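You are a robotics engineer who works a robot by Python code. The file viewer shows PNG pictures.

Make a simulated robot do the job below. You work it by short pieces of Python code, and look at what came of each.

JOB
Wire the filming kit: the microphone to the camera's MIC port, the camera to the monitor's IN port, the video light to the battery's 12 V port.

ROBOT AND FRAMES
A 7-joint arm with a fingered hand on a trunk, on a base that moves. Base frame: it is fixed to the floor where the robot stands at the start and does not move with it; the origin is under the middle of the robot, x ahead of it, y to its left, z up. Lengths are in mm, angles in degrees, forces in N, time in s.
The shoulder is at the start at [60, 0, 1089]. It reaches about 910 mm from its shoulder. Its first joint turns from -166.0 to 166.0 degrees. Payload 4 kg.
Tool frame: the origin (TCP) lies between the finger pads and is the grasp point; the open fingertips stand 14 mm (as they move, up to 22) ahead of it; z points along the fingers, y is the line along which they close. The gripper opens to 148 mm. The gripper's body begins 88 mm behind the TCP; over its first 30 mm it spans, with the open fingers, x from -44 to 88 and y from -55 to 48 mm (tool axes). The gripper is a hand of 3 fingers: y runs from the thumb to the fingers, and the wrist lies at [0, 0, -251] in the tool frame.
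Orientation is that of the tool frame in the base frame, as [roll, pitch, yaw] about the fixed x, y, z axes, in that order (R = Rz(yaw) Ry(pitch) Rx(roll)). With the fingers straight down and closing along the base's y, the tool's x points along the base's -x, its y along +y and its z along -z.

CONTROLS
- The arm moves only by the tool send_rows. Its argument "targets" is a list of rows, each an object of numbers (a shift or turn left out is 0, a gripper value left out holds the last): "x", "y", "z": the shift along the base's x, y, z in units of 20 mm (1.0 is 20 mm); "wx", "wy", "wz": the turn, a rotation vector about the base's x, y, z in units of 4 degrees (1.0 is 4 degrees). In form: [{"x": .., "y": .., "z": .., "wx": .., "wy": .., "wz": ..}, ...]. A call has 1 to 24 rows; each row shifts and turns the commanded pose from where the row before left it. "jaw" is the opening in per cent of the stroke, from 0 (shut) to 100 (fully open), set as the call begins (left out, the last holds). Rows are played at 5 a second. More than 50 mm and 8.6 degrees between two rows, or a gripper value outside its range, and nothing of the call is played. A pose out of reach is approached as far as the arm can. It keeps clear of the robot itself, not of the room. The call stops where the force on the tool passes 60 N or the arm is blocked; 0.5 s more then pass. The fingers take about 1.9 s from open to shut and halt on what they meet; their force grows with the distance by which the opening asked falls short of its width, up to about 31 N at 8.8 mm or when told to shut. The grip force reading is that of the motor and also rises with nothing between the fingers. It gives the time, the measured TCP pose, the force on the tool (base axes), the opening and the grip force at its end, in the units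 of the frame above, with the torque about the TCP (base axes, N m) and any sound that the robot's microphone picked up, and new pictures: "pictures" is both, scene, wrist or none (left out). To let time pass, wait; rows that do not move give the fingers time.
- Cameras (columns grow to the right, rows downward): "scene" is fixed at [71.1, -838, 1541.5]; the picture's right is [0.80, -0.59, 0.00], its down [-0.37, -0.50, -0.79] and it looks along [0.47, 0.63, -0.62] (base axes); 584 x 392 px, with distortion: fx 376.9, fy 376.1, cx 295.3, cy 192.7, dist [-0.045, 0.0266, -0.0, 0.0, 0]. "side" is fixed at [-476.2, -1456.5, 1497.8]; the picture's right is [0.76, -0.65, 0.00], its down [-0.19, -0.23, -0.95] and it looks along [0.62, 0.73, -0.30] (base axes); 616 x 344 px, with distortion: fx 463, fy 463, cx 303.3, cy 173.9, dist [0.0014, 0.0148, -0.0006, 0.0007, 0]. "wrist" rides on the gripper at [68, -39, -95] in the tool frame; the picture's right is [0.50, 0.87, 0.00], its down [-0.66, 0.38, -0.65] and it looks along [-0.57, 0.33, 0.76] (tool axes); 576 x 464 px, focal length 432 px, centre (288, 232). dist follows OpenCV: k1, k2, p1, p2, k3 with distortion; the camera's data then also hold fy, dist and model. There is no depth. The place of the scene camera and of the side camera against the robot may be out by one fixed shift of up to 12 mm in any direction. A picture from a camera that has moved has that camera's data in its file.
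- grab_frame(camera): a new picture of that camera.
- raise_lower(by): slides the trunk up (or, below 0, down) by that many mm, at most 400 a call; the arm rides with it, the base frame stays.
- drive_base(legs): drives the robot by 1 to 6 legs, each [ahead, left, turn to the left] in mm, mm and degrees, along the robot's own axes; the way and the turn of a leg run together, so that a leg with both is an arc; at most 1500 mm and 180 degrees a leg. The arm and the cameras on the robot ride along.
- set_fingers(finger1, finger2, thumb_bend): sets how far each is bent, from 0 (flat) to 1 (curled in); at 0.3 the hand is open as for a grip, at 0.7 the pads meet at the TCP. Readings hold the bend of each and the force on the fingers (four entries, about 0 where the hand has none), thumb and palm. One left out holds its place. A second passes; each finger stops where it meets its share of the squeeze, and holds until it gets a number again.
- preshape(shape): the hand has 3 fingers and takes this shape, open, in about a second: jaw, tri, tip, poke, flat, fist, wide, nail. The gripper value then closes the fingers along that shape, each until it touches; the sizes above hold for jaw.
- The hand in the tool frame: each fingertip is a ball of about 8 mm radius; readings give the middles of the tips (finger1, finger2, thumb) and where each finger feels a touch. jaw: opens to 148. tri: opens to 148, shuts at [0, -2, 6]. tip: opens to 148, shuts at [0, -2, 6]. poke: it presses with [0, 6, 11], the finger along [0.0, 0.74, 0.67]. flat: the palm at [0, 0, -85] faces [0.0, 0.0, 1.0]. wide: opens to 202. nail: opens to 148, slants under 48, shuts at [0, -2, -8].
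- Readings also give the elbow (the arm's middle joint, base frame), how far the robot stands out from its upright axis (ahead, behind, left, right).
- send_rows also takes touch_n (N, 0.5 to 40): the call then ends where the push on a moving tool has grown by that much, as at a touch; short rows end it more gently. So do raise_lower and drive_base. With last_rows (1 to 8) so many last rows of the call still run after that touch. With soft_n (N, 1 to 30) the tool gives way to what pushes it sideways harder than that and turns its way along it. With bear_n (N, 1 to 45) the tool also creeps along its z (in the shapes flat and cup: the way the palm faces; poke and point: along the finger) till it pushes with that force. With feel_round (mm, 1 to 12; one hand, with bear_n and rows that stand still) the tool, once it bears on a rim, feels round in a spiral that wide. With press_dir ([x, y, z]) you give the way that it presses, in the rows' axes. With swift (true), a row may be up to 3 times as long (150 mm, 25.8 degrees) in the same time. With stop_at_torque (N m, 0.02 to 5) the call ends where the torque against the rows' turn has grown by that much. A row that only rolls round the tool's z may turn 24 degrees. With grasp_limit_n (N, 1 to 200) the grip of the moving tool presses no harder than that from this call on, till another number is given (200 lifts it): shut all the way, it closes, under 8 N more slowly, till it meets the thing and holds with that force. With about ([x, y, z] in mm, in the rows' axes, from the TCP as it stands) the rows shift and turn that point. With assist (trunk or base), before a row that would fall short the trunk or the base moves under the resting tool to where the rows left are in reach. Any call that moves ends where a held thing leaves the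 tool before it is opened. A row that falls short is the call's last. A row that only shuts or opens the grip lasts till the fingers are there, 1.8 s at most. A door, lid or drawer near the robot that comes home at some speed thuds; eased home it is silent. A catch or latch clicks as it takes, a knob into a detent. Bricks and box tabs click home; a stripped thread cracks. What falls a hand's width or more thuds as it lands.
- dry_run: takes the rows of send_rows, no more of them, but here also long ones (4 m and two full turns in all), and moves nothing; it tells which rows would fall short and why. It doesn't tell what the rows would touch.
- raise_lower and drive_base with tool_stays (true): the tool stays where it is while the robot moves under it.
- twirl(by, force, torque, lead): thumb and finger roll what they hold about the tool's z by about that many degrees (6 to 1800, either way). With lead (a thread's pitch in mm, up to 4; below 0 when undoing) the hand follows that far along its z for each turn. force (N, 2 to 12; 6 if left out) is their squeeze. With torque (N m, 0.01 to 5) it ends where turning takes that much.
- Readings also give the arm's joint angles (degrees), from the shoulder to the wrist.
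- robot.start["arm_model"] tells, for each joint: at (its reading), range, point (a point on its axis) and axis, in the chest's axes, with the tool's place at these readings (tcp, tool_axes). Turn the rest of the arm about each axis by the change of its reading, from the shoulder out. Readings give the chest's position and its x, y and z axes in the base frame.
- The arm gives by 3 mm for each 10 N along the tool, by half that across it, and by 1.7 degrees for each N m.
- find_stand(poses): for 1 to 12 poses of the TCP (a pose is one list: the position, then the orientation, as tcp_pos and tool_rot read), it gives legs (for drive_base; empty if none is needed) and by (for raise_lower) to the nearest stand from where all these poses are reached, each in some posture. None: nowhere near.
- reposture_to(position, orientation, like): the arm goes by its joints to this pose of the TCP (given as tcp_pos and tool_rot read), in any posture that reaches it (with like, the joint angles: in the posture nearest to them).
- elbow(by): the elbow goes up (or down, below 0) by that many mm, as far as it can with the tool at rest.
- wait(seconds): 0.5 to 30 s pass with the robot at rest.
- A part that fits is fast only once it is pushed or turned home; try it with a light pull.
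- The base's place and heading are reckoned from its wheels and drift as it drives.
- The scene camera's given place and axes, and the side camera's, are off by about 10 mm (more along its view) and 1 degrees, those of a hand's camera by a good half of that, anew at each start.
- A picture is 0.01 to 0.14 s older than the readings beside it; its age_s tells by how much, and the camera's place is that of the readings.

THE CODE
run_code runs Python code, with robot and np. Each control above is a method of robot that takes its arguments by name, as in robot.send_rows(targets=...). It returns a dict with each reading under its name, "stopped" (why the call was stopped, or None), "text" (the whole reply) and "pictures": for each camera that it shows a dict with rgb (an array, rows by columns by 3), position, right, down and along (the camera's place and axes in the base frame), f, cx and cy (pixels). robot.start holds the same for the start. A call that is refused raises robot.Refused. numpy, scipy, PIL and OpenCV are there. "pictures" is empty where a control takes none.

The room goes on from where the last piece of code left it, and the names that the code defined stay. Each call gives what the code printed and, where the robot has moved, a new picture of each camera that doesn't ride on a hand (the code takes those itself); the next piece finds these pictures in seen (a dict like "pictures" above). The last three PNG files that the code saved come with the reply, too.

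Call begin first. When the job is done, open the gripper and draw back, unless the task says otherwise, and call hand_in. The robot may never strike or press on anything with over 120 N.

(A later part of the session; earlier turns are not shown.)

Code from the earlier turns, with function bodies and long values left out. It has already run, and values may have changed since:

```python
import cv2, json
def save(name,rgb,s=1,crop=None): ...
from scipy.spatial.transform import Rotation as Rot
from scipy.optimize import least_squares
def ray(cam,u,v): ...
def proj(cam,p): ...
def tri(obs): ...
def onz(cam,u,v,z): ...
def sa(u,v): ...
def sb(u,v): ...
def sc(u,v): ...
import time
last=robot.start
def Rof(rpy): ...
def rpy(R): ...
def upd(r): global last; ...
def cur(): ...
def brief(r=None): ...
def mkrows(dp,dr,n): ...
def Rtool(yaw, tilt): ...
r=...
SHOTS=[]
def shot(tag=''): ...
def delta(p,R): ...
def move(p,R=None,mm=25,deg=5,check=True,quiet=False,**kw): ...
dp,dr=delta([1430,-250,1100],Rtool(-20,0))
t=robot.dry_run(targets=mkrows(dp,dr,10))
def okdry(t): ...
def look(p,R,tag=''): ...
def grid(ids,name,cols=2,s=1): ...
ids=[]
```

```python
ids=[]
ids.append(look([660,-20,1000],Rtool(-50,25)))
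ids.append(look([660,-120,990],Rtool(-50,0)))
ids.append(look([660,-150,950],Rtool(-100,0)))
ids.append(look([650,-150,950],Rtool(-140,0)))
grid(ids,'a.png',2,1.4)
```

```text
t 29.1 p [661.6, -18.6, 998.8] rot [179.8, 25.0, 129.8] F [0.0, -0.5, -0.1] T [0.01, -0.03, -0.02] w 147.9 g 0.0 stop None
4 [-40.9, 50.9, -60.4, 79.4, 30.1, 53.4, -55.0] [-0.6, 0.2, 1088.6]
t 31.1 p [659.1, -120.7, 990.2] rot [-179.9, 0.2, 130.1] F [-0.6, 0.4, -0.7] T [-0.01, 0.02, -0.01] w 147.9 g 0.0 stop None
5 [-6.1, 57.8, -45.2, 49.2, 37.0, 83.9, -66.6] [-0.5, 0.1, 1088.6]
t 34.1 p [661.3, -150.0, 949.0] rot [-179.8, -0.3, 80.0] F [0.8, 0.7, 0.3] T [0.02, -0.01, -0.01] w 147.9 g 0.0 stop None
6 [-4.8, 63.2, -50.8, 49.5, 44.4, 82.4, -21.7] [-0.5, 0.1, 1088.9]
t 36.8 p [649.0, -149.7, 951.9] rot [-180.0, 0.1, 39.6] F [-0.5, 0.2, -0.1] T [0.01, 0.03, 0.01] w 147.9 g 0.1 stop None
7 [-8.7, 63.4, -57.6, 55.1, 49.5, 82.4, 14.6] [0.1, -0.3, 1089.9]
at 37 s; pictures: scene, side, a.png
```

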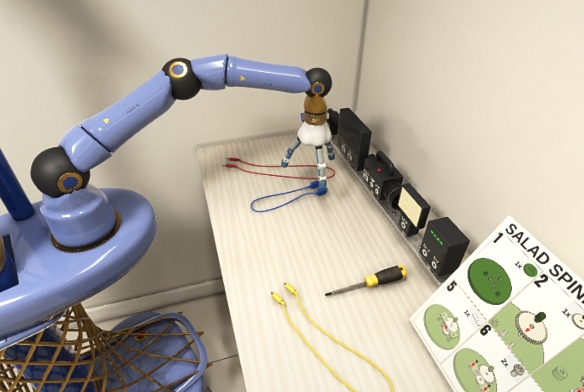

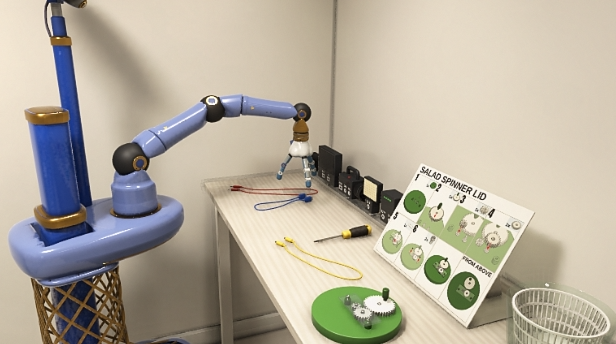

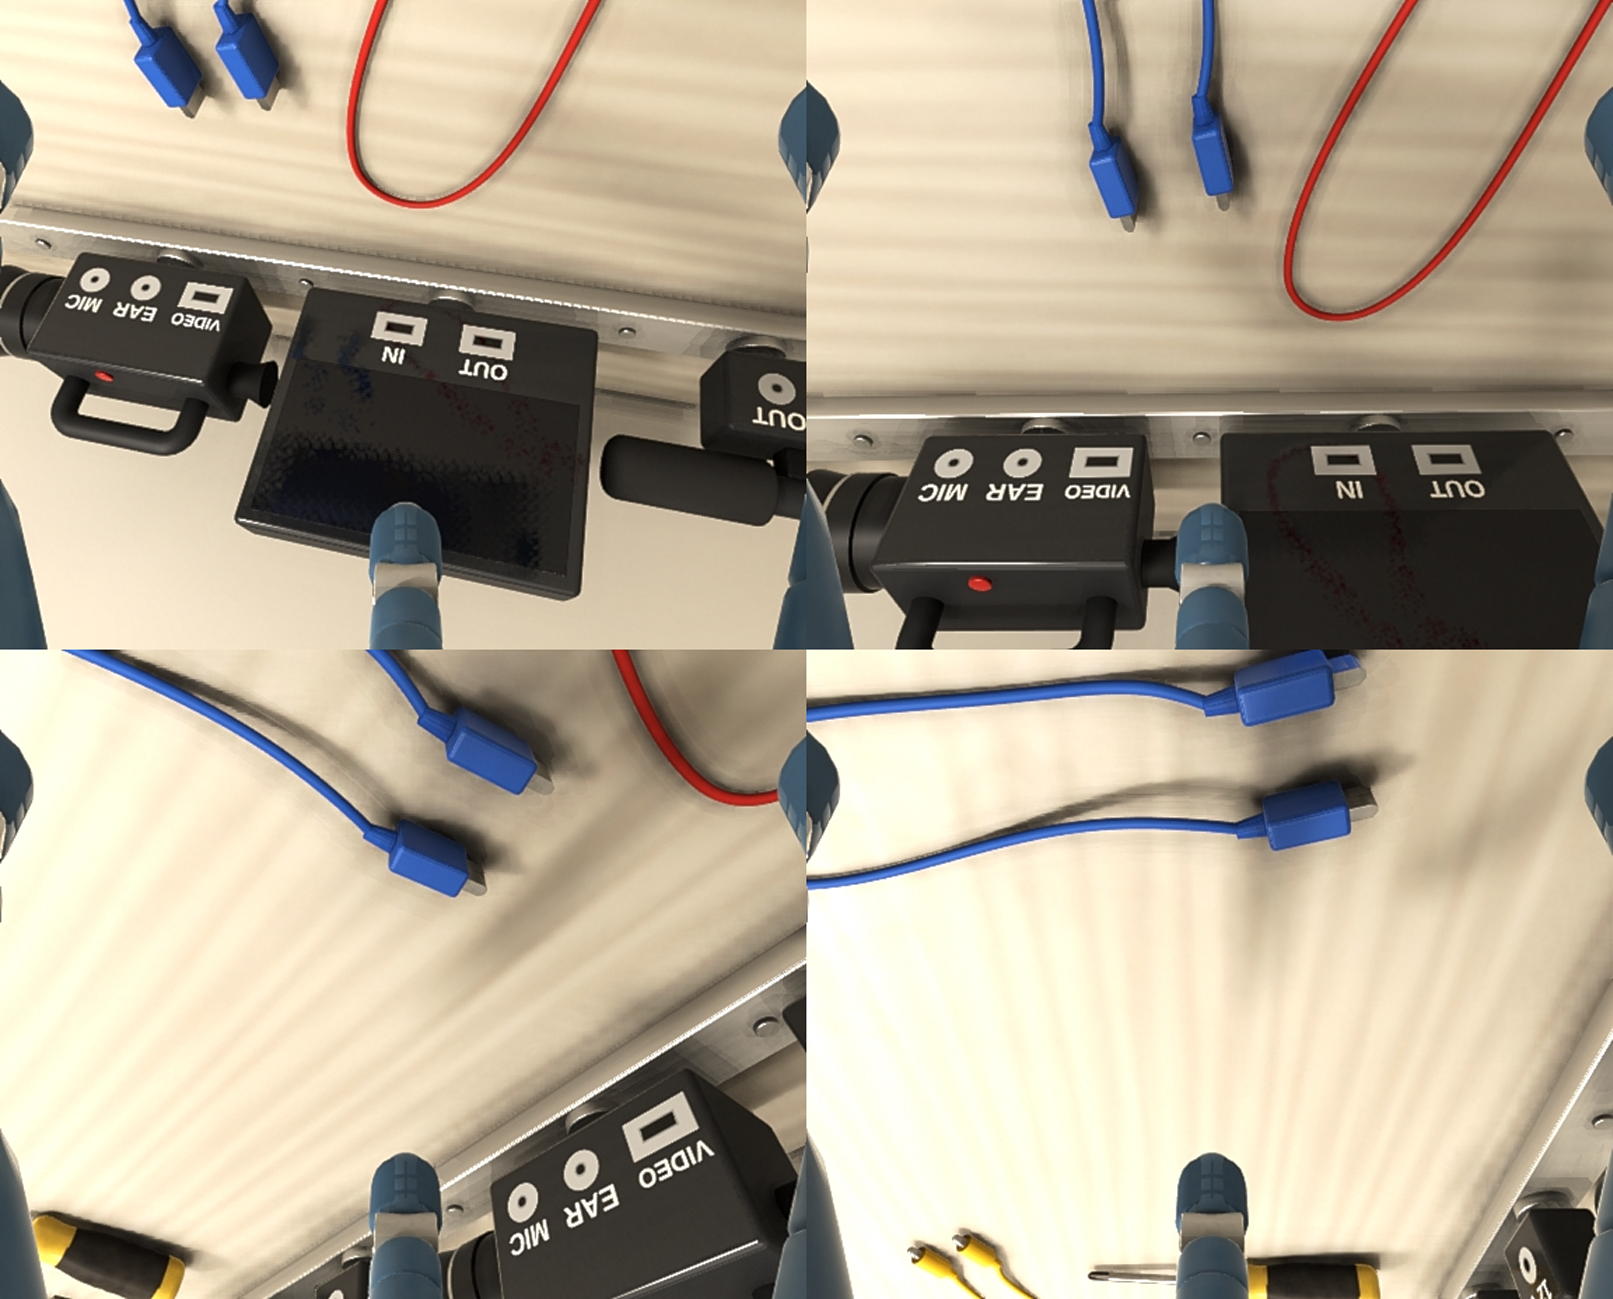

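```python
ids=[]
ids.append(look([630,-300,1000],Rtool(0,10)))
ids.append(look([570,-450,990],Rtool(-50,20)))
ids.append(look([560,-380,990],Rtool(-90,10)))
ids.append(look([370,-390,940],Rtool(-50,0)))
grid(ids,'a.png',2,1.4)
ids=[]
ids.append(look([370,-400,930],Rtool(0,0)))
ids.append(look([500,-100,1020],Rtool(-20,0)))
ids.append(look([520,120,940],Rtool(-20,0)))
ids.append(look([520,130,930],Rtool(30,0)))
grid(ids,'b.png',2,1.4)
```

```text
t 44.1 p [627.7, -298.9, 1001.6] rot [179.9, 9.8, 179.9] F [-0.2, 0.8, -0.1] T [0.0, -0.02, -0.02] w 147.9 g 0.0 stop None
8 [15.7, 53.8, -34.0, 50.7, 34.0, 74.7, -132.9] [-0.4, -0.5, 1087.3]
t 47.2 p [568.9, -449.7, 988.9] rot [-180.0, 19.9, 130.2] F [0.3, 0.1, 0.8] T [-0.01, 0.02, 0.02] w 147.9 g 0.0 stop None
9 [19.3, 55.0, -45.8, 59.6, 40.3, 58.6, -100.0] [-0.4, -0.5, 1089.6]
t 50.0 p [559.6, -379.4, 990.5] rot [-179.9, 10.1, 89.6] F [0.8, 0.0, -0.9] T [0.01, -0.01, 0.03] w 147.9 g 0.0 stop None
10 [11.4, 59.3, -55.7, 54.5, 39.4, 76.3, -52.6] [0.3, 0.8, 1088.9]
t 52.7 p [370.0, -391.1, 939.7] rot [179.8, -0.1, 130.0] F [-0.8, -0.8, 0.1] T [-0.01, 0.0, 0.0] w 147.9 g 0.1 stop None
11 [18.9, 42.6, -48.4, 92.2, 35.3, 61.7, -117.1] [0.8, -0.9, 1088.7]
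t 55.8 p [369.4, -399.1, 929.8] rot [180.0, 0.4, -179.9] F [0.3, -0.7, 0.0] T [0.01, 0.01, -0.02] w 147.9 g 0.1 stop None
12 [27.4, 40.1, -35.9, 91.5, 26.9, 57.2, -161.8] [-0.6, 0.2, 1088.5]
t 59.5 p [499.9, -100.9, 1023.8] rot [-179.5, 0.0, 159.9] F [0.0, 0.0, 0.2] T [-0.01, 0.0, -0.03] w 147.9 g 0.0 stop None
13 [-21.0, 25.2, -43.8, 98.0, 18.8, 64.4, -98.4] [-0.6, 0.4, 1088.2]
t 62.4 p [519.1, 120.1, 939.5] rot [-179.9, -0.4, 160.0] F [-0.2, 0.4, -0.2] T [0.03, -0.04, 0.0] w 147.9 g 0.0 stop None
14 [-41.3, 34.8, -36.3, 98.5, 24.6, 55.1, -74.7] [-0.6, 0.5, 1088.3]
t 65.3 p [521.5, 130.8, 929.7] rot [-179.9, 0.0, -149.9] F [-0.2, -0.1, 0.3] T [-0.02, 0.01, -0.01] w 147.9 g 0.0 stop None
15 [-33.4, 33.3, -23.8, 98.1, 16.3, 52.0, -116.9] [-0.6, 0.4, 1088.2]
at 66 s; pictures: scene, side, a.png, b.png
```

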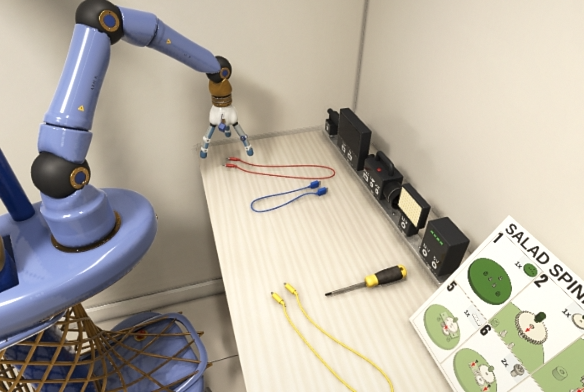

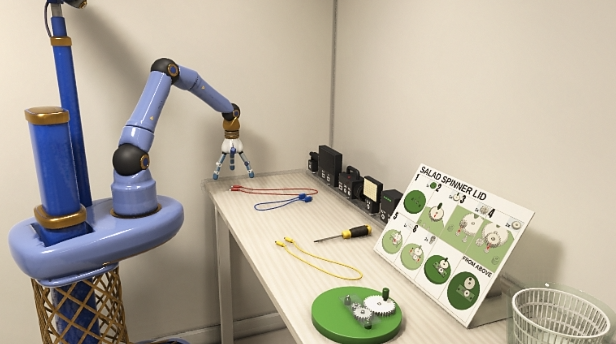

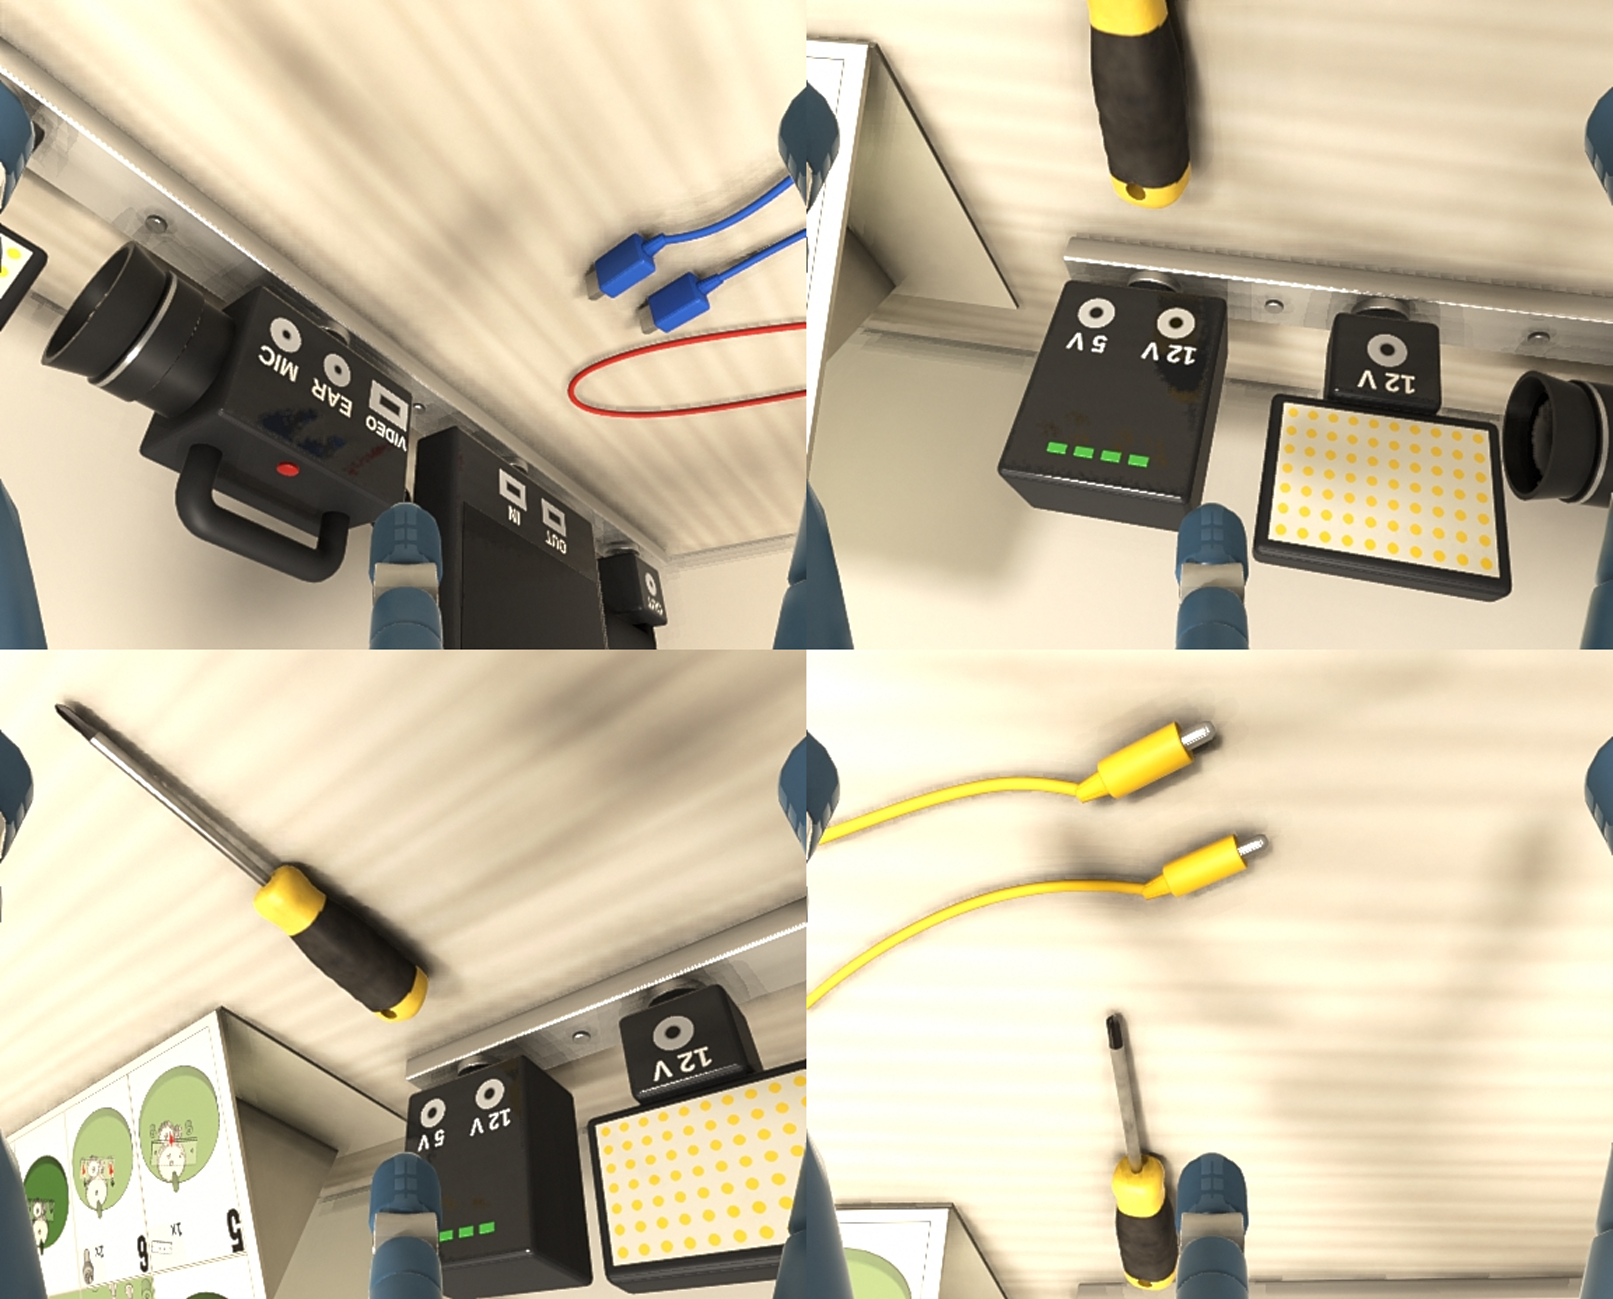

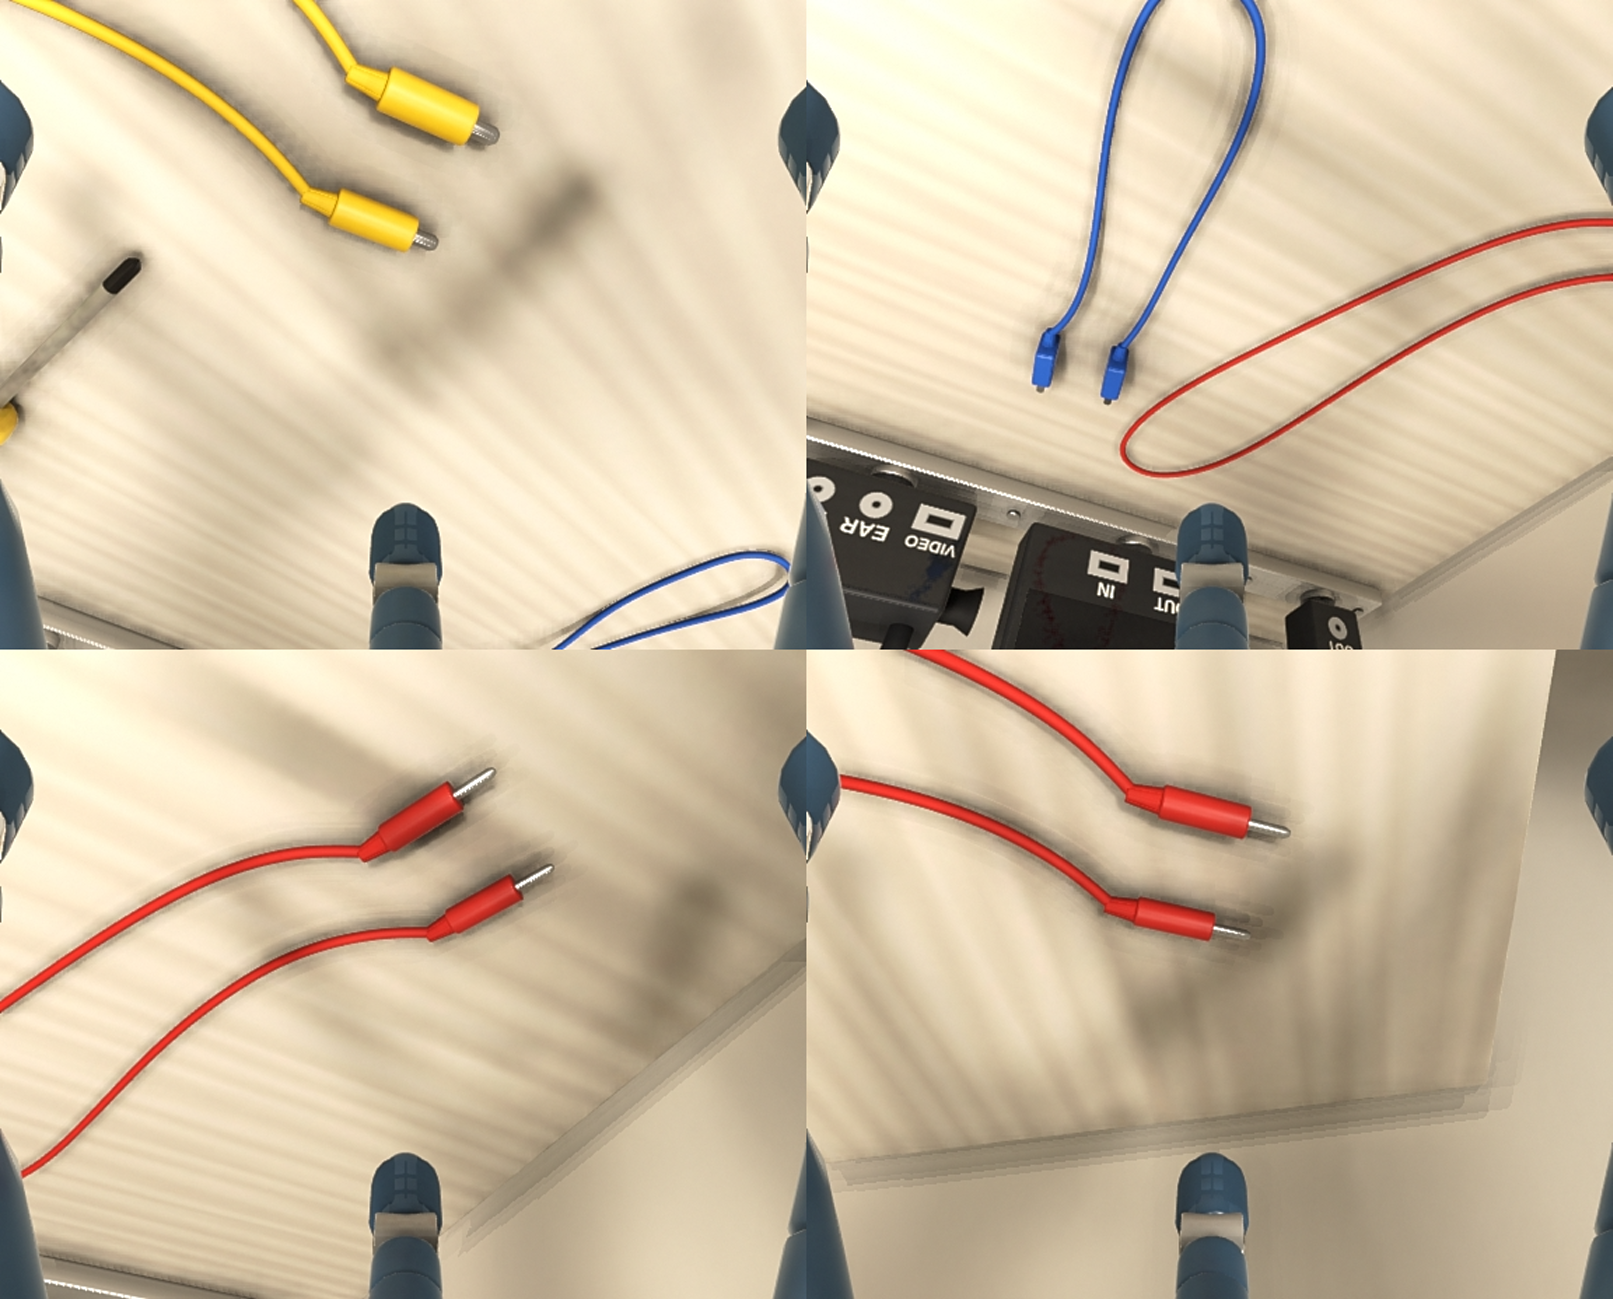

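```python
def g2(u,v): # grid px -> shot px
    return ((u+.5)/1.4-.5)%576, ((v+.5)/1.4-.5)%464
seeds={0:dict(L=(79,417),MIC=(272,475),EAR=(311,487),VID=(353,500),IN=(470,537),OUT=(515,549),MO=(636,587)),
1:dict(B5=(911,387),B12=(963,391),L=(1097,398),MIC=(1303,411),EAR=(1352,414),VID=(1408,418)),
2:dict(B5=(42,895),B12=(104,905),L=(269,931),MIC=(544,976),EAR=(613,986),VID=(695,999)),
3:dict(L=(883,921),MIC=(1114,959),EAR=(1171,968),VID=(1239,979),IN=(1459,1015),OUT=(1560,1031)),
4:dict(MIC=(94,279),EAR=(145,287),VID=(205,297),IN=(399,329),OUT=(487,342),MO=(777,388)),
5:dict(MIC=(953,463),EAR=(1022,463),VID=(1101,462),IN=(1344,460),OUT=(1447,459)),
6:dict(MIC=(522,1202),EAR=(581,1169),VID=(660,1126)),
7:dict(L=(1527,1265)),
8:dict(MIC=(285,334),EAR=(337,370),VID=(389,405),IN=(512,488),OUT=(553,517),MO=(651,584)),
9:dict(B5=(1096,313),B12=(1175,323),L=(1387,350)),
10:dict(B5=(432,1112),B12=(489,1093),L=(673,1032)),
13:dict(EAR=(875,505),VID=(939,522),IN=(1107,567),MO=(1338,627))}
def portc(rgb,u,v,rad=32):
    g=cv2.cvtColor(rgb,cv2.COLOR_RGB2GRAY).astype(np.float32)
    x0=int(round(u))-rad;y0=int(round(v))-rad
    gp=cv2.copyMakeBorder(g,rad,rad,rad,rad,cv2.BORDER_CONSTANT,value=0)
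    c=gp[y0+rad:y0+3*rad+1,x0+rad:x0+3*rad+1]
    k=6
    c=cv2.resize(c,None,fx=k,fy=k,interpolation=cv2.INTER_CUBIC)
    m=c[(rad-8)*k:(rad+9)*k,(rad-8)*k:(rad+9)*k]
    th=(np.percentile(m,90)+55)/2
    cs,h=cv2.findContours((c>th).astype(np.uint8),cv2.RETR_CCOMP,cv2.CHAIN_APPROX_NONE)
    best=None
    for ct,hh in zip(cs,h[0]):
        if hh[3]==-1 and cv2.pointPolygonTest(ct,(rad*k+3.,rad*k+3.),False)>0: best=ct
    if best is None: return None,None
    pts=(best[:,0,:]+.5)/k-.5+[x0,y0]
    M=cv2.moments(pts.astype(np.float32))
    return np.array([M['m10']/M['m00'],M['m01']/M['m00']]),pts
OBS=[]
for i,dd in seeds.items():
    for k,(u,v) in dd.items():
        s=np.array(g2(u,v)); c,ct=portc(SHOTS[i]['cam']['rgb'],*s)
        if c is None or np.linalg.norm(c-s)>1.5: print('bad',i,k,s,c); continue
        OBS.append((i,k,c,ct))
# nominal mount
for i in [0,5,9]:
    s=SHOTS[i];c=s['cam']
    print(np.round(s['R'].T@(c['position']-s['p']),2), np.round(s['R'].T@np.array([c['right'],c['down'],c['along']]).T,4).tolist())
```

```text
[ 66.3 -37.5 -95.4] [[0.5003, -0.6562, -0.565], [0.8658, 0.3787, 0.3268], [-0.0004, -0.6526, 0.7577]]
[ 67.3 -36.1 -96. ] [[0.4999, -0.6551, -0.5667], [0.8662, 0.3771, 0.3281], [-0.0013, -0.6548, 0.7558]]
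[ 67.8 -36.9 -94.4] [[0.4996, -0.6558, -0.5659], [0.8662, 0.3794, 0.3251], [0.0014, -0.6527, 0.7576]]
at 66 s; pictures: none, as the robot has not moved
```

```python
np.set_printoptions(precision=2,suppress=True)
def camRT(s): 
    c=s['cam']; Rc=np.array([c['right'],c['down'],c['along']]).T
    U,_,Vt=np.linalg.svd(Rc); return np.array(c['position'],float),U@Vt
off=np.array([s['R'].T@(camRT(s)[0]-s['p']) for s in SHOTS]); print(off.mean(0),off.std(0))
RM=Rot.from_matrix([s['R'].T@camRT(s)[1] for s in SHOTS]); Rm0=RM.mean().as_matrix(); tm0=off.mean(0)
print((RM*RM.mean().inv()).as_rotvec(degrees=True).std(0))
names=['B5','B12','L','MIC','EAR','VID','IN','OUT','MO']
X0=np.array([tri([(SHOTS[i]['cam'],*c) for i,k,c,_ in OBS if k==n])[0] for n in names])
def basecam(s,mode):
    if mode=='cam': return camRT(s)
    a=(s['p']+s['R']@tm0, s['R']@Rm0)
    if mode=='tcp': return a
    b=camRT(s); return (a[0]+b[0])/2, Rot.from_matrix([a[1],b[1]]).mean().as_matrix()
def res(x,mode):
    dt=x[:3];dR=Rot.from_rotvec(x[3:6],degrees=True).as_matrix();f=x[6];X=x[7:].reshape(-1,3);out=[]
    for i,k,c,_ in OBS:
        t,R=basecam(SHOTS[i],mode); t=t+R@dt;R=R@dR
        q=R.T@(X[names.index(k)]-t); out+=list(f*q[:2]/q[2]+[288,232]-c)
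    return np.array(out+[(f-432)/2])
for mode in ['cam','tcp','avg']:
    so=least_squares(res,np.r_[np.zeros(6),432,X0.ravel()],args=(mode,))
    print(mode,'rms',np.sqrt(np.mean(so.fun**2)),so.x[:7]); print(so.x[7:].reshape(-1,3))
    print('sd',np.sqrt(np.diag(np.linalg.inv(so.jac.T@so.jac)))[:10]*np.sqrt(np.mean(so.fun**2)))
```

```text
[ 67.1  -37.51 -95.09] [0.96 0.79 0.7 ]
[0.09 0.07 0.09]
cam rms 0.7290116125658875 [  0.22  -7.82   0.11   0.1    0.06  -0.01 433.6 ]
[[ 678.24 -567.93  897.92]
 [ 691.18 -530.08  897.95]
 [ 724.01 -435.37  898.01]
 [ 771.95 -294.14  898.14]
 [ 783.03 -262.1   898.09]
 [ 796.1  -225.26  897.85]
 [ 835.03 -113.34  897.52]
 [ 851.24  -65.81  897.59]
 [ 899.15   75.72  897.34]]
sd [0.58 0.75 1.02 0.07 0.07 0.05 1.21 0.99 1.3  1.14]
tcp rms 0.5374583631260506 [  0.36  -4.55   0.94   0.35   0.01   0.05 430.9 ]
[[ 676.32 -566.59  901.27]
 [ 689.58 -529.35  901.08]
 [ 722.47 -435.31  901.16]
 [ 771.78 -294.66  900.02]
 [ 782.87 -262.52  900.14]
 [ 795.91 -225.75  899.98]
 [ 834.57 -114.07  899.89]
 [ 851.04  -66.79  899.65]
 [ 900.3    76.    899.72]]
sd [0.43 0.55 0.75 0.06 0.05 0.04 0.89 0.71 0.94 0.83]
avg rms 0.43583164417092435 [  0.31  -6.19   0.55   0.23   0.03   0.02 432.23]
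[[ 677.27 -567.23  899.6 ]
 [ 690.37 -529.69  899.52]
 [ 723.24 -435.33  899.58]
 [ 771.87 -294.39  899.07]
 [ 782.96 -262.3   899.11]
 [ 796.01 -225.5   898.91]
 [ 834.8  -113.7   898.71]
 [ 851.14  -66.29  898.62]
 [ 899.72   75.86  898.53]]
sd [0.35 0.45 0.61 0.04 0.04 0.03 0.72 0.58 0.77 0.68]
at 66 s; pictures: none, as the robot has not moved
```

```python
used=sorted(set(o[0] for o in OBS))
def res2(x):
    dt=x[:3];dR=Rot.from_rotvec(x[3:6],degrees=True).as_matrix();X=x[6:33].reshape(-1,3);E=x[33:].reshape(-1,6);out=[]
    cams={}
    for j,i in enumerate(used):
        t,R=BC[i]; R=Rot.from_rotvec(E[j,3:],degrees=True).as_matrix()@R; t=t+E[j,:3]+R@dt; cams[i]=(t,R@dR)
    for i,k,c,_ in OBS:
        t,R=cams[i]; q=R.T@(X[names.index(k)]-t); out+=list((432*q[:2]/q[2]+[288,232]-c)/0.15)
    return np.r_[out,(E[:,:3]/0.4).ravel(),(E[:,3:]/0.05).ravel(),(X[:,2]-X[:,2].mean())/0.2]
BC={i:basecam(SHOTS[i],'avg') for i in used}
so2=least_squares(res2,np.r_[so.x[:6],so.x[7:],np.zeros(6*len(used))])
print(np.sqrt(np.mean(so2.fun[:2*len(OBS)]**2))*.15,so2.x[:6],np.sqrt(np.diag(np.linalg.inv(so2.jac.T@so2.jac)))[:9])
DT=so2.x[:3];DR=Rot.from_rotvec(so2.x[3:6],degrees=True).as_matrix()
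PORT=dict(zip(names,so2.x[6:33].reshape(-1,3)))
TM=tm0+Rm0@DT; RMc=Rm0@DR; print('mount',TM)
X=so2.x[6:33].reshape(-1,3); d=np.linalg.svd(X[:,:2]-X[:,:2].mean(0))[2][0]; d*=np.sign(d[1]); YAW=np.degrees(np.arctan2(-d[0],d[1])); print('yaw',YAW)
U=np.array([d[1],-d[0],0]);Sv=np.array([d[0],d[1],0]);Z=np.array([0,0,1.])
for n in names: print(n,PORT[n],'u,s',PORT[n]@U,PORT[n]@Sv)
def ccam(i):
    s=SHOTS[i]; t,R=basecam(s,'avg'); t=t+R@DT; R=R@DR
    return dict(position=t,right=R[:,0],down=R[:,1],along=R[:,2],f=432.,cx=288.,cy=232.,rgb=s['cam']['rgb'])
TCAM=dict(position=TM,right=RMc[:,0],down=RMc[:,1],along=RMc[:,2],f=432.,cx=288.,cy=232.)
# port outlines on the port plane
def onplane(cam,u,v,p0,n):
    o,dd=ray(cam,u,v);return o+dd*((p0-o)@n)/(dd@n)
for i,k,c,ct in OBS:
    if i in(2,3,5,9):
        cam=ccam(i); q=np.array([onplane(cam,*pp,PORT[k],U) for pp in ct[::4]])
        print(i,k,np.ptp(q@Sv).round(1),np.ptp(q[:,2]).round(1))
save('a.png',SHOTS[2]['cam']['rgb'],7,(360,200,540,290))
save('b.png',SHOTS[7]['cam']['rgb'],7,(270,0,430,160))
save('c.png',SHOTS[6]['cam']['rgb'],7,(250,20,410,190))
```

```text
0.05119965898737753 [ 0.19 -5.94  0.24  0.15  0.08  0.03] [0.47 0.68 0.61 0.05 0.06 0.05 0.59 0.61 0.94]
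mount [ 70.95 -39.52 -91.03]
yaw -19.017787378676253
B5 [ 677.75 -567.2   900.14] u,s 825.5794689149066 -315.3852497394721
B12 [ 690.78 -529.52  900.11] u,s 825.6294667435411 -275.5192502045273
L [ 723.46 -434.98  900.17] u,s 825.7098631793755 -175.4875553315633
MIC [ 771.83 -294.13  900.19] u,s 825.5480141410378 -26.563620668072815
EAR [ 782.84 -262.    900.22] u,s 825.4839264222203 7.40025426915932
VID [ 795.76 -225.2   900.12] u,s 825.713010605931 46.40257172046949
IN [ 834.35 -113.45  899.92] u,s 825.7792172833701 164.623459542694
OUT [850.58 -66.14 899.94] u,s 825.7042701463716 214.64416380571396
MO [899.35  75.98 900.16] u,s 825.4997263783034 364.89813998489865
2 B5 18.3 17.4
2 B12 18.3 17.5
2 L 18.5 17.6
2 MIC 18.2 17.6
2 EAR 18.1 17.7
2 VID 29.3 17.8
3 L 18.0 17.1
3 MIC 18.3 17.5
3 EAR 18.4 17.2
3 VID 29.4 17.9
3 IN 29.3 17.6
3 OUT 29.2 17.4
5 MIC 18.3 17.1
5 EAR 18.3 17.0
5 VID 29.4 17.9
5 IN 29.4 17.4
5 OUT 29.3 17.6
9 B5 18.2 17.3
9 B12 18.5 17.4
9 L 17.9 17.4
at 66 s; pictures: a.png, b.png, c.png
```

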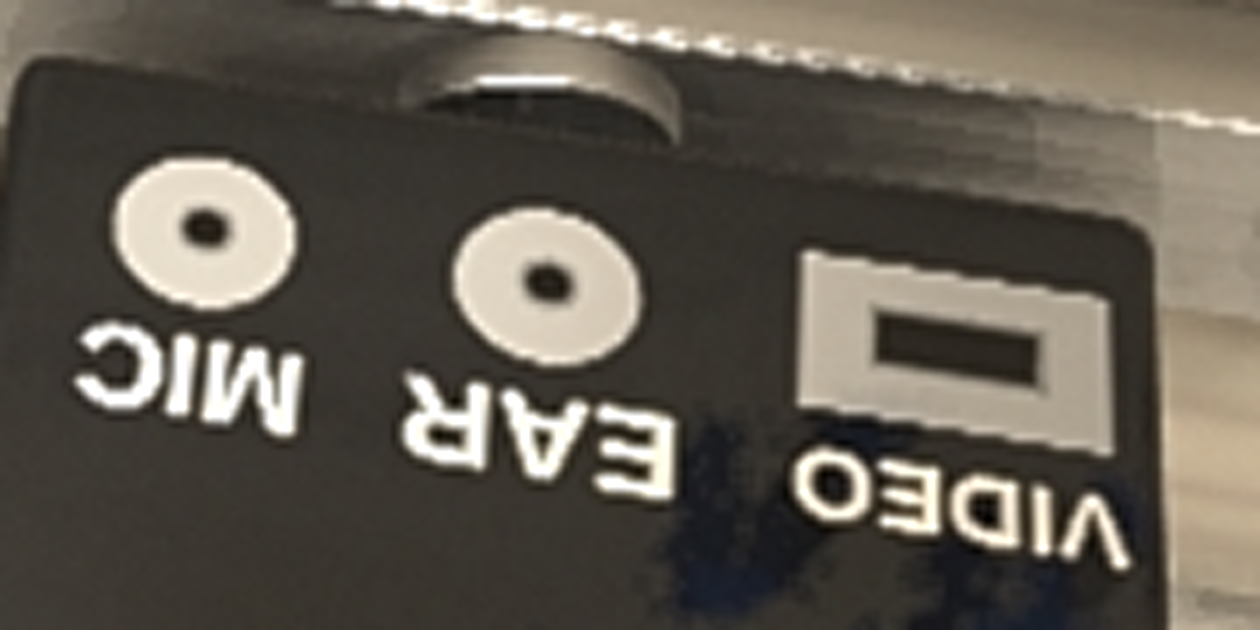

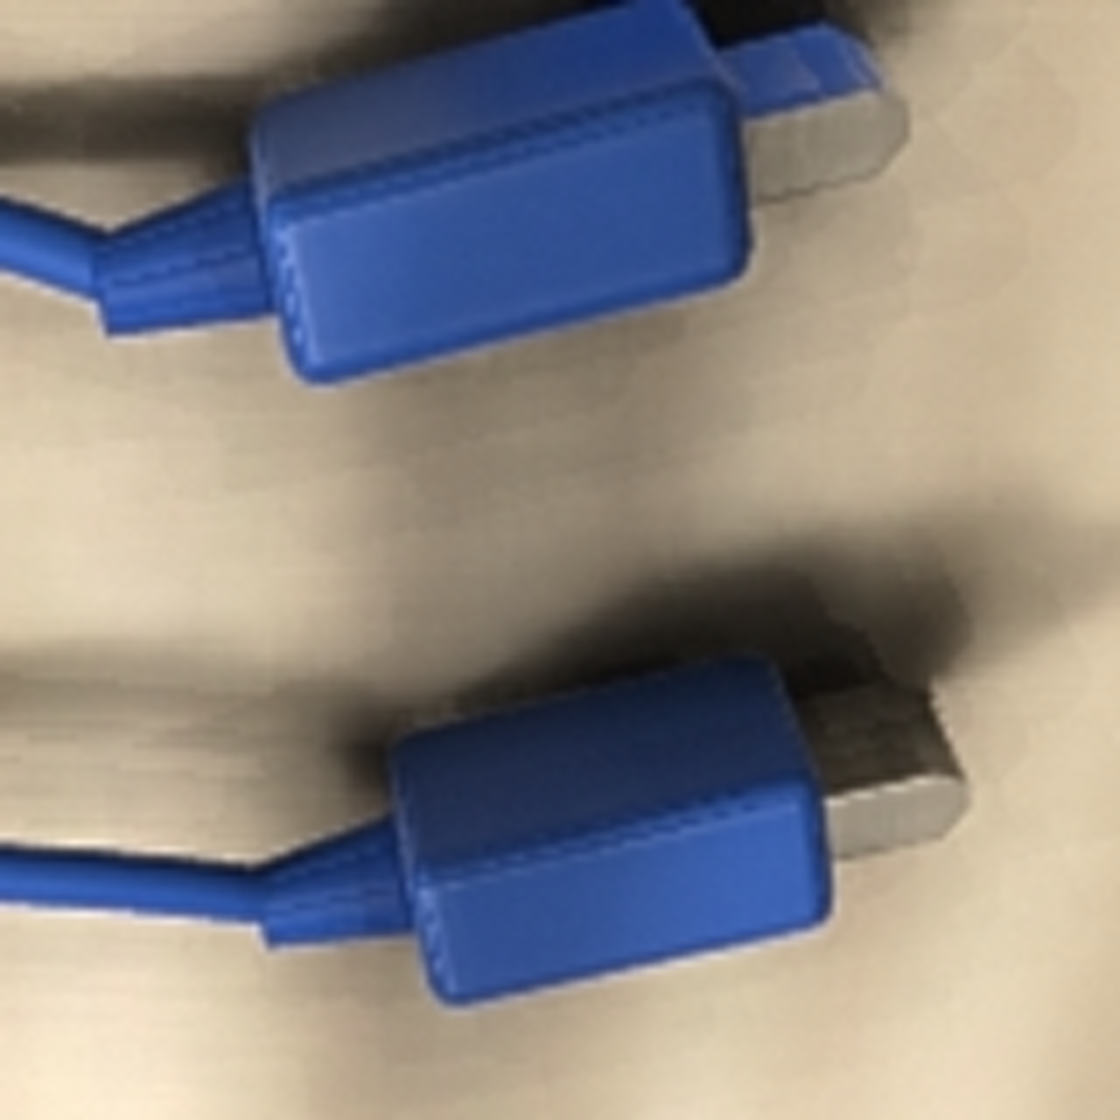

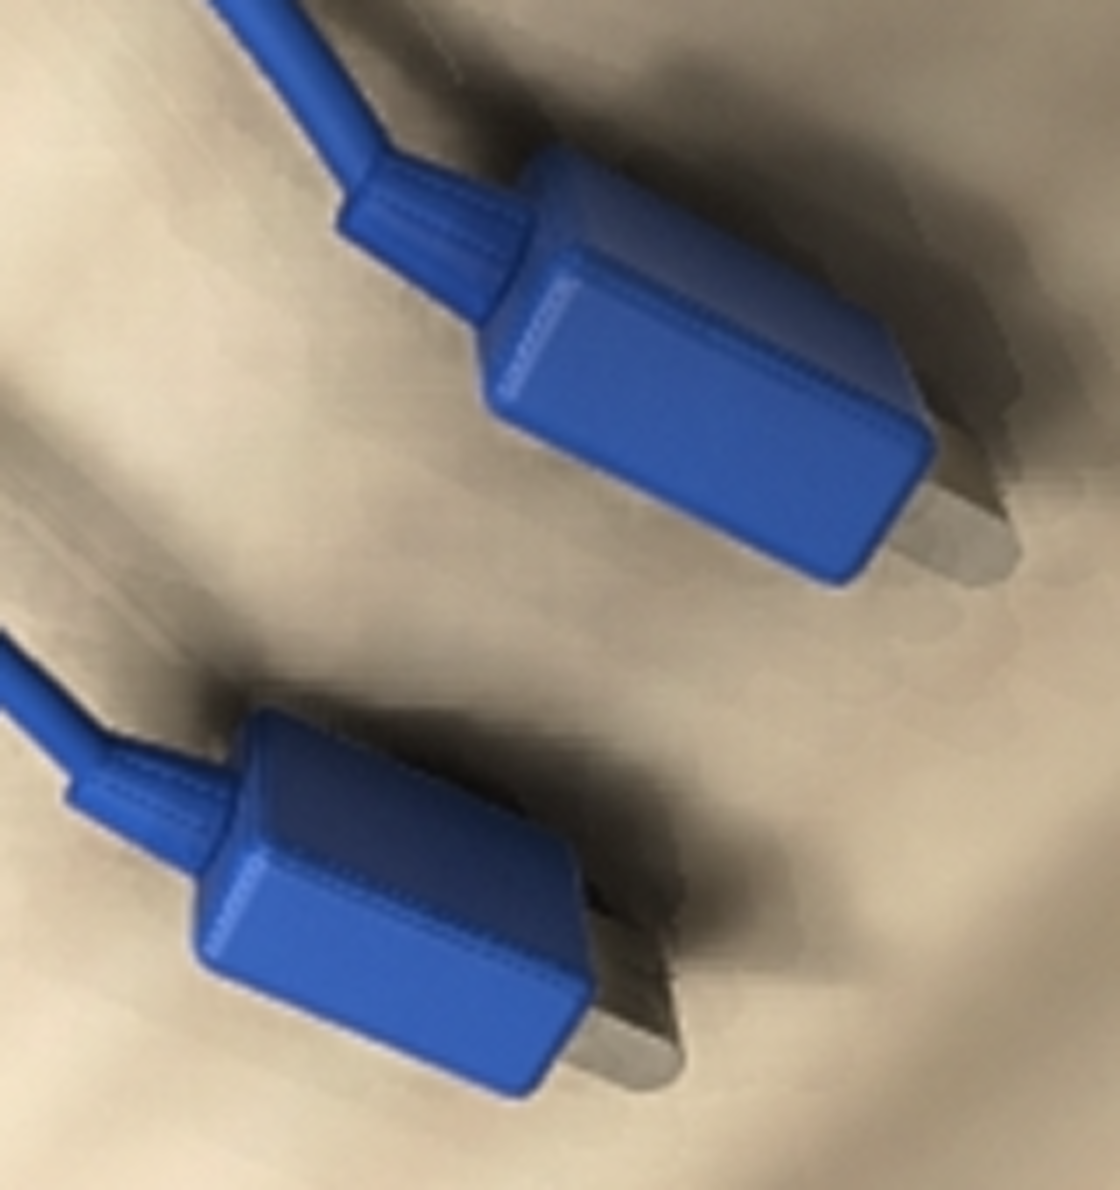

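```python
def projv(cam,Pw):
    d=np.atleast_2d(Pw)-cam['position']; z=d@cam['along']
    return np.c_[d@cam['right']/z*cam['f']+cam['cx'], d@cam['down']/z*cam['f']+cam['cy']]
def score(rgb,col):
    f=rgb.astype(np.float32); r,g,b=f[...,0],f[...,1],f[...,2]
    if col=='red': return (r-g)/(r+g+20)/0.28
    if col=='yel': return (np.minimum(r,g)-b)/(np.minimum(r,g)+b+20)/0.27
    if col=='blue': return np.minimum((b-r)/(b+r+20)/0.15+0.3,(b-g)/(b+g+20)/0.21)
def edges(rgb,col,k=4,th=1.0):
    s=cv2.resize(score(rgb,col),None,fx=k,fy=k,interpolation=cv2.INTER_LINEAR)
    cs,_=cv2.findContours((s>th).astype(np.uint8),cv2.RETR_LIST,cv2.CHAIN_APPROX_NONE)
    cs=[c for c in cs if len(c)>15*k]
    if not cs: return np.zeros((0,2))
    return ((np.vstack([c[::k,0,:] for c in cs])+.5)/k-.5)
TH=np.linspace(0,2*np.pi,32,endpoint=False)
def ring(x,r): return np.c_[np.full(32,x),r*np.cos(TH),r*np.sin(TH)]
def rbox(x0,x1,w,h,r):
    sp=np.array([[np.cos(a)*np.cos(b),np.sin(a)*np.cos(b),np.sin(b)] for a in np.arange(0,6.28,np.pi/4) for b in (-np.pi/2,-np.pi/4,0,np.pi/4,np.pi/2)])*r
    return np.vstack([sp+[x,y,z] for x in(x0+r,x1-r) for y in(-w/2+r,w/2-r) for z in(-h/2+r,h/2-r)])
# plug frame: origin at the middle of the body's front face, x toward the tip; blue: y is the wide way
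def parts(col,g):
    L=g['L']
    boot=np.vstack([ring(-L,g['b0']),ring(-L-g['bl'],g['b1'])])
    if col=='blue':
        body=rbox(-L,0,g['W'],g['H'],1.2)
        pin=np.array([[x,y*(g['pw']/2-c),z*(g['ph']/2-c)] for x,c in((0,0),(g['pl']-1.5,0),(g['pl'],1.2)) for y in(-1,1) for z in(-1,1)])
    else:
        body=np.vstack([ring(0,g['r']),ring(-L,g['r'])])
        pin=np.vstack([ring(0,g['pr']),ring(g['pl']-2,g['pr']),ring(g['pl'],g['pr']*.45)])
    return [body,boot,pin]
def hull(cam,Pw):
    q=projv(cam,Pw); idx=cv2.convexHull(q.astype(np.float32),returnPoints=False)[:,0]; return q[idx]
def sdpoly(poly,pts):
    a=poly;b=np.roll(poly,-1,0);e=b-a;l=np.maximum((e**2).sum(1),1e-9)
    v=pts[:,None,:]-a[None];t=np.clip((v*e).sum(2)/l,0,1)
    dist=np.sqrt(((v-t[...,None]*e)**2).sum(2)).min(1)
    cr=e[None,:,0]*v[...,1]-e[None,:,1]*v[...,0]
    ins=(cr>=-1e-6).all(1)|(cr<=1e-6).all(1)
    return np.where(ins,-dist,dist)
def Rplug(yaw,pitch,roll): return Rot.from_euler('xyz',[roll,pitch,yaw],degrees=True).as_matrix()
def sdplug(cam,col,g,p,R,pts,np_=2):
    return np.min([sdpoly(hull(cam,q@R.T+p),pts) for q in parts(col,g)[:np_]],0)
def overlay(cam,col,g,p,R,half=60,s=6,pts=None,extra=None):
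    c=projv(cam,p+R@[-10,0,0])[0]; x0,y0=int(c[0])-half,int(c[1])-half
    im=cv2.copyMakeBorder(cam['rgb'],300,300,300,300,cv2.BORDER_CONSTANT)[y0+300:y0+300+2*half,x0+300:x0+300+2*half]
    im=cv2.resize(im,None,fx=s,fy=s,interpolation=cv2.INTER_CUBIC)
    T=lambda q:np.round((q-[x0,y0]+.5)*s-.5).astype(np.int32)
    for q in parts(col,g): cv2.polylines(im,[T(hull(cam,q@R.T+p))],True,(0,255,0),1,cv2.LINE_AA)
    if pts is not None:
        for q in T(pts): cv2.circle(im,tuple(int(a) for a in q),1,(255,0,255),-1)
    if extra is not None:
        for q in extra: cv2.polylines(im,[T(projv(cam,q))],True,(0,255,255),1,cv2.LINE_AA)
    return im
def gc(i,u,v): return (ccam(i),*g2(u,v))
for n,o in dict(rA_front=[gc(14,517,886),gc(15,1214,927)],rA_tip=[gc(14,553,867),gc(15,1250,935)],rA_end=[gc(14,430,934),gc(15,1106,905)],
 rB_front=[gc(14,455,796),gc(15,1249,823)],rB_tip=[gc(14,495,771),gc(15,1290,832)],rB_end=[gc(14,361,856),gc(15,1127,795)],
 yA_front=[gc(11,1240,851),gc(12,413,235)],yA_tip=[gc(11,1268,840),gc(12,438,244)],yA_end=[gc(11,1145,892),gc(12,304,197)],
 yB_front=[gc(11,1184,742),gc(12,474,125)],yB_tip=[gc(11,1215,727),gc(12,499,137)],yB_end=[gc(11,1080,795),gc(12,350,74)],
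 bA_tip=[gc(6,548,789),gc(7,1366,674),gc(5,1224,208)],bA_end=[gc(6,422,716),gc(7,1205,709),gc(5,1200,97)],
 bB_tip=[gc(6,483,889),gc(7,1378,809),gc(5,1130,230)],bB_end=[gc(6,366,831),gc(7,1237,831),gc(5,1098,124)]).items():
    print(n,*tri(o))
```

```text
rA_front [538.99 163.05 858.7 ] [[-0.3, -0.8], [-0.3, 0.8]]
rA_tip [530.66 172.87 857.44] [[-0.3, -0.9], [-0.3, 0.9]]
rA_end [566.15 139.47 855.25] [[-0.0, -0.1], [-0.0, 0.1]]
rB_front [511.46 135.34 859.81] [[-0.4, -1.0], [-0.4, 1.0]]
rB_tip [502.96 145.46 857.03] [[-0.6, -1.5], [-0.6, 1.5]]
rB_end [537.08 110.79 858.69] [[-0.1, -0.1], [-0.0, 0.1]]
yA_front [ 386.31 -385.46  859.21] [[-0.4, -1.2], [-0.6, 1.2]]
yA_tip [ 386.55 -376.16  857.17] [[-0.5, -1.7], [-0.8, 1.6]]
yA_end [ 390.48 -420.14  859.29] [[-0.0, -0.1], [-0.0, 0.1]]
yB_front [ 347.65 -389.33  860.37] [[-0.7, -1.9], [-1.0, 1.9]]
yB_tip [ 348.02 -380.19  856.73] [[-0.6, -1.8], [-0.9, 1.6]]
yB_end [ 352.3  -424.3   859.36] [[-0.3, -0.7], [-0.4, 0.8]]
bA_tip [ 702.15 -129.42  865.04] [[1.8, 0.7], [-2.2, -1.7], [-1.5, 0.3]]
bA_end [ 658.08 -123.29  862.92] [[-0.0, 0.0], [-1.6, -2.3], [-1.6, 1.4]]
bB_tip [ 698.41 -169.02  865.53] [[0.7, 2.0], [-1.7, -2.3], [-0.8, 0.1]]
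bB_end [ 654.34 -162.29  863.41] [[0.8, 0.1], [-1.8, -1.7], [-1.6, 1.2]]
at 66 s; pictures: none, as the robot has not moved
```

```python
G={'red':dict(L=26,r=5,b0=3.6,b1=2.2,bl=10,pr=1.75,pl=14),'yel':dict(L=26,r=6,b0=4,b1=2.4,bl=10,pr=2.75,pl=10),'blue':dict(L=26,W=21,H=11,b0=4,b1=2.4,bl=10,pw=14,ph=4.5,pl=9)}
def fit_table(col,ids,p0,yaw0,roll0=0,keys=(),zfix=None,show=True):
    g=dict(G[col]); cams=[ccam(i) for i in ids]; E=[edges(c['rgb'],col) for c in cams]
    x=np.r_[p0,yaw0,0,roll0,[g[k] for k in keys]].astype(float)
    for thr in (9,4,2):
        for k,v in zip(keys,x[6:]): g[k]=v
        R=Rplug(*x[3:6]); sel=[e[np.abs(sdplug(c,col,g,x[:3],R,e))<thr] for c,e in zip(cams,E)]
        def f(x):
            gg=dict(g); gg.update(zip(keys,x[6:])); R=Rplug(*x[3:6])
            r=np.concatenate([sdplug(c,col,gg,x[:3],R,e) for c,e in zip(cams,sel)])
            return np.r_[r,x[4]*.3,(x[5]-roll0)*.3, 0 if zfix is None else (x[2]-zfix)*30]
        so=least_squares(f,x,loss='soft_l1',f_scale=.5,diff_step=None,x_scale=1.0); x=so.x
    g.update(zip(keys,x[6:]))
    print(col,'p',x[:3],'ypr',x[3:6],dict(zip(keys,np.round(x[6:],2))),'med',np.median(np.abs(so.fun)).round(2))
    return x,[overlay(c,col,g,x[:3],Rplug(*x[3:6]),half=65,s=4,pts=e) for c,e in zip(cams,sel)]
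t0=time.time()
a,i1=fit_table('red',[14,15],[539,163,858],138,keys=('L','r','b0','b1','bl'))
b,i2=fit_table('red',[14,15],[511.5,135.3,858],136,keys=('L','r','b0','b1','bl'))
c,i3=fit_table('yel',[11,12],[386.3,-385.5,859],96,keys=('L','r','b0','b1','bl'))
d,i4=fit_table('yel',[11,12],[347.6,-389.3,859],96,keys=('L','r','b0','b1','bl'))
e,i5=fit_table('blue',[6,7,3,8],[694,-128.3,863],-8,90,keys=('L','W','H','b0','b1','bl'))
f_,i6=fit_table('blue',[6,7,3,8],[690,-168,863],-8,90,keys=('L','W','H','b0','b1','bl'))
print(time.time()-t0)
save('a.png',np.vstack([np.hstack(i1+i2),np.hstack(i3+i4),np.hstack(i5),np.hstack(i6)]),0.9)
```

```text
red p [541.73 164.5  854.34] ypr [129.93   6.72  -0.12] {'L': np.float64(25.19), 'r': np.float64(4.77), 'b0': np.float64(3.85), 'b1': np.float64(2.46), 'bl': np.float64(12.32)} med 0.35
red p [513.56 136.62 854.16] ypr [130.79   8.13  -0.21] {'L': np.float64(25.08), 'r': np.float64(4.83), 'b0': np.float64(3.88), 'b1': np.float64(2.41), 'bl': np.float64(12.11)} med 0.39
yel p [ 388.69 -385.75  854.8 ] ypr [91.17  8.08  2.07] {'L': np.float64(25.1), 'r': np.float64(5.94), 'b0': np.float64(3.97), 'b1': np.float64(2.55), 'bl': np.float64(12.78)} med 0.77
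yel p [ 349.64 -389.89  855.1 ] ypr [92.59  9.67  1.73] {'L': np.float64(25.08), 'r': np.float64(5.96), 'b0': np.float64(4.0), 'b1': np.float64(2.7), 'bl': np.float64(10.82)} med 0.66
blue p [ 692.72 -127.71  860.66] ypr [-6.5   0.87 91.84] {'L': np.float64(24.8), 'W': np.float64(19.78), 'H': np.float64(9.47), 'b0': np.float64(3.57), 'b1': np.float64(2.07), 'bl': np.float64(12.38)} med 0.56
blue p [ 688.81 -168.1   861.37] ypr [-7.49  0.14 87.3 ] {'L': np.float64(24.55), 'W': np.float64(18.84), 'H': np.float64(9.14), 'b0': np.float64(3.22), 'b1': np.float64(2.15), 'bl': np.float64(13.54)} med 0.73
6.119971513748169
at 66 s; pictures: a.png
```

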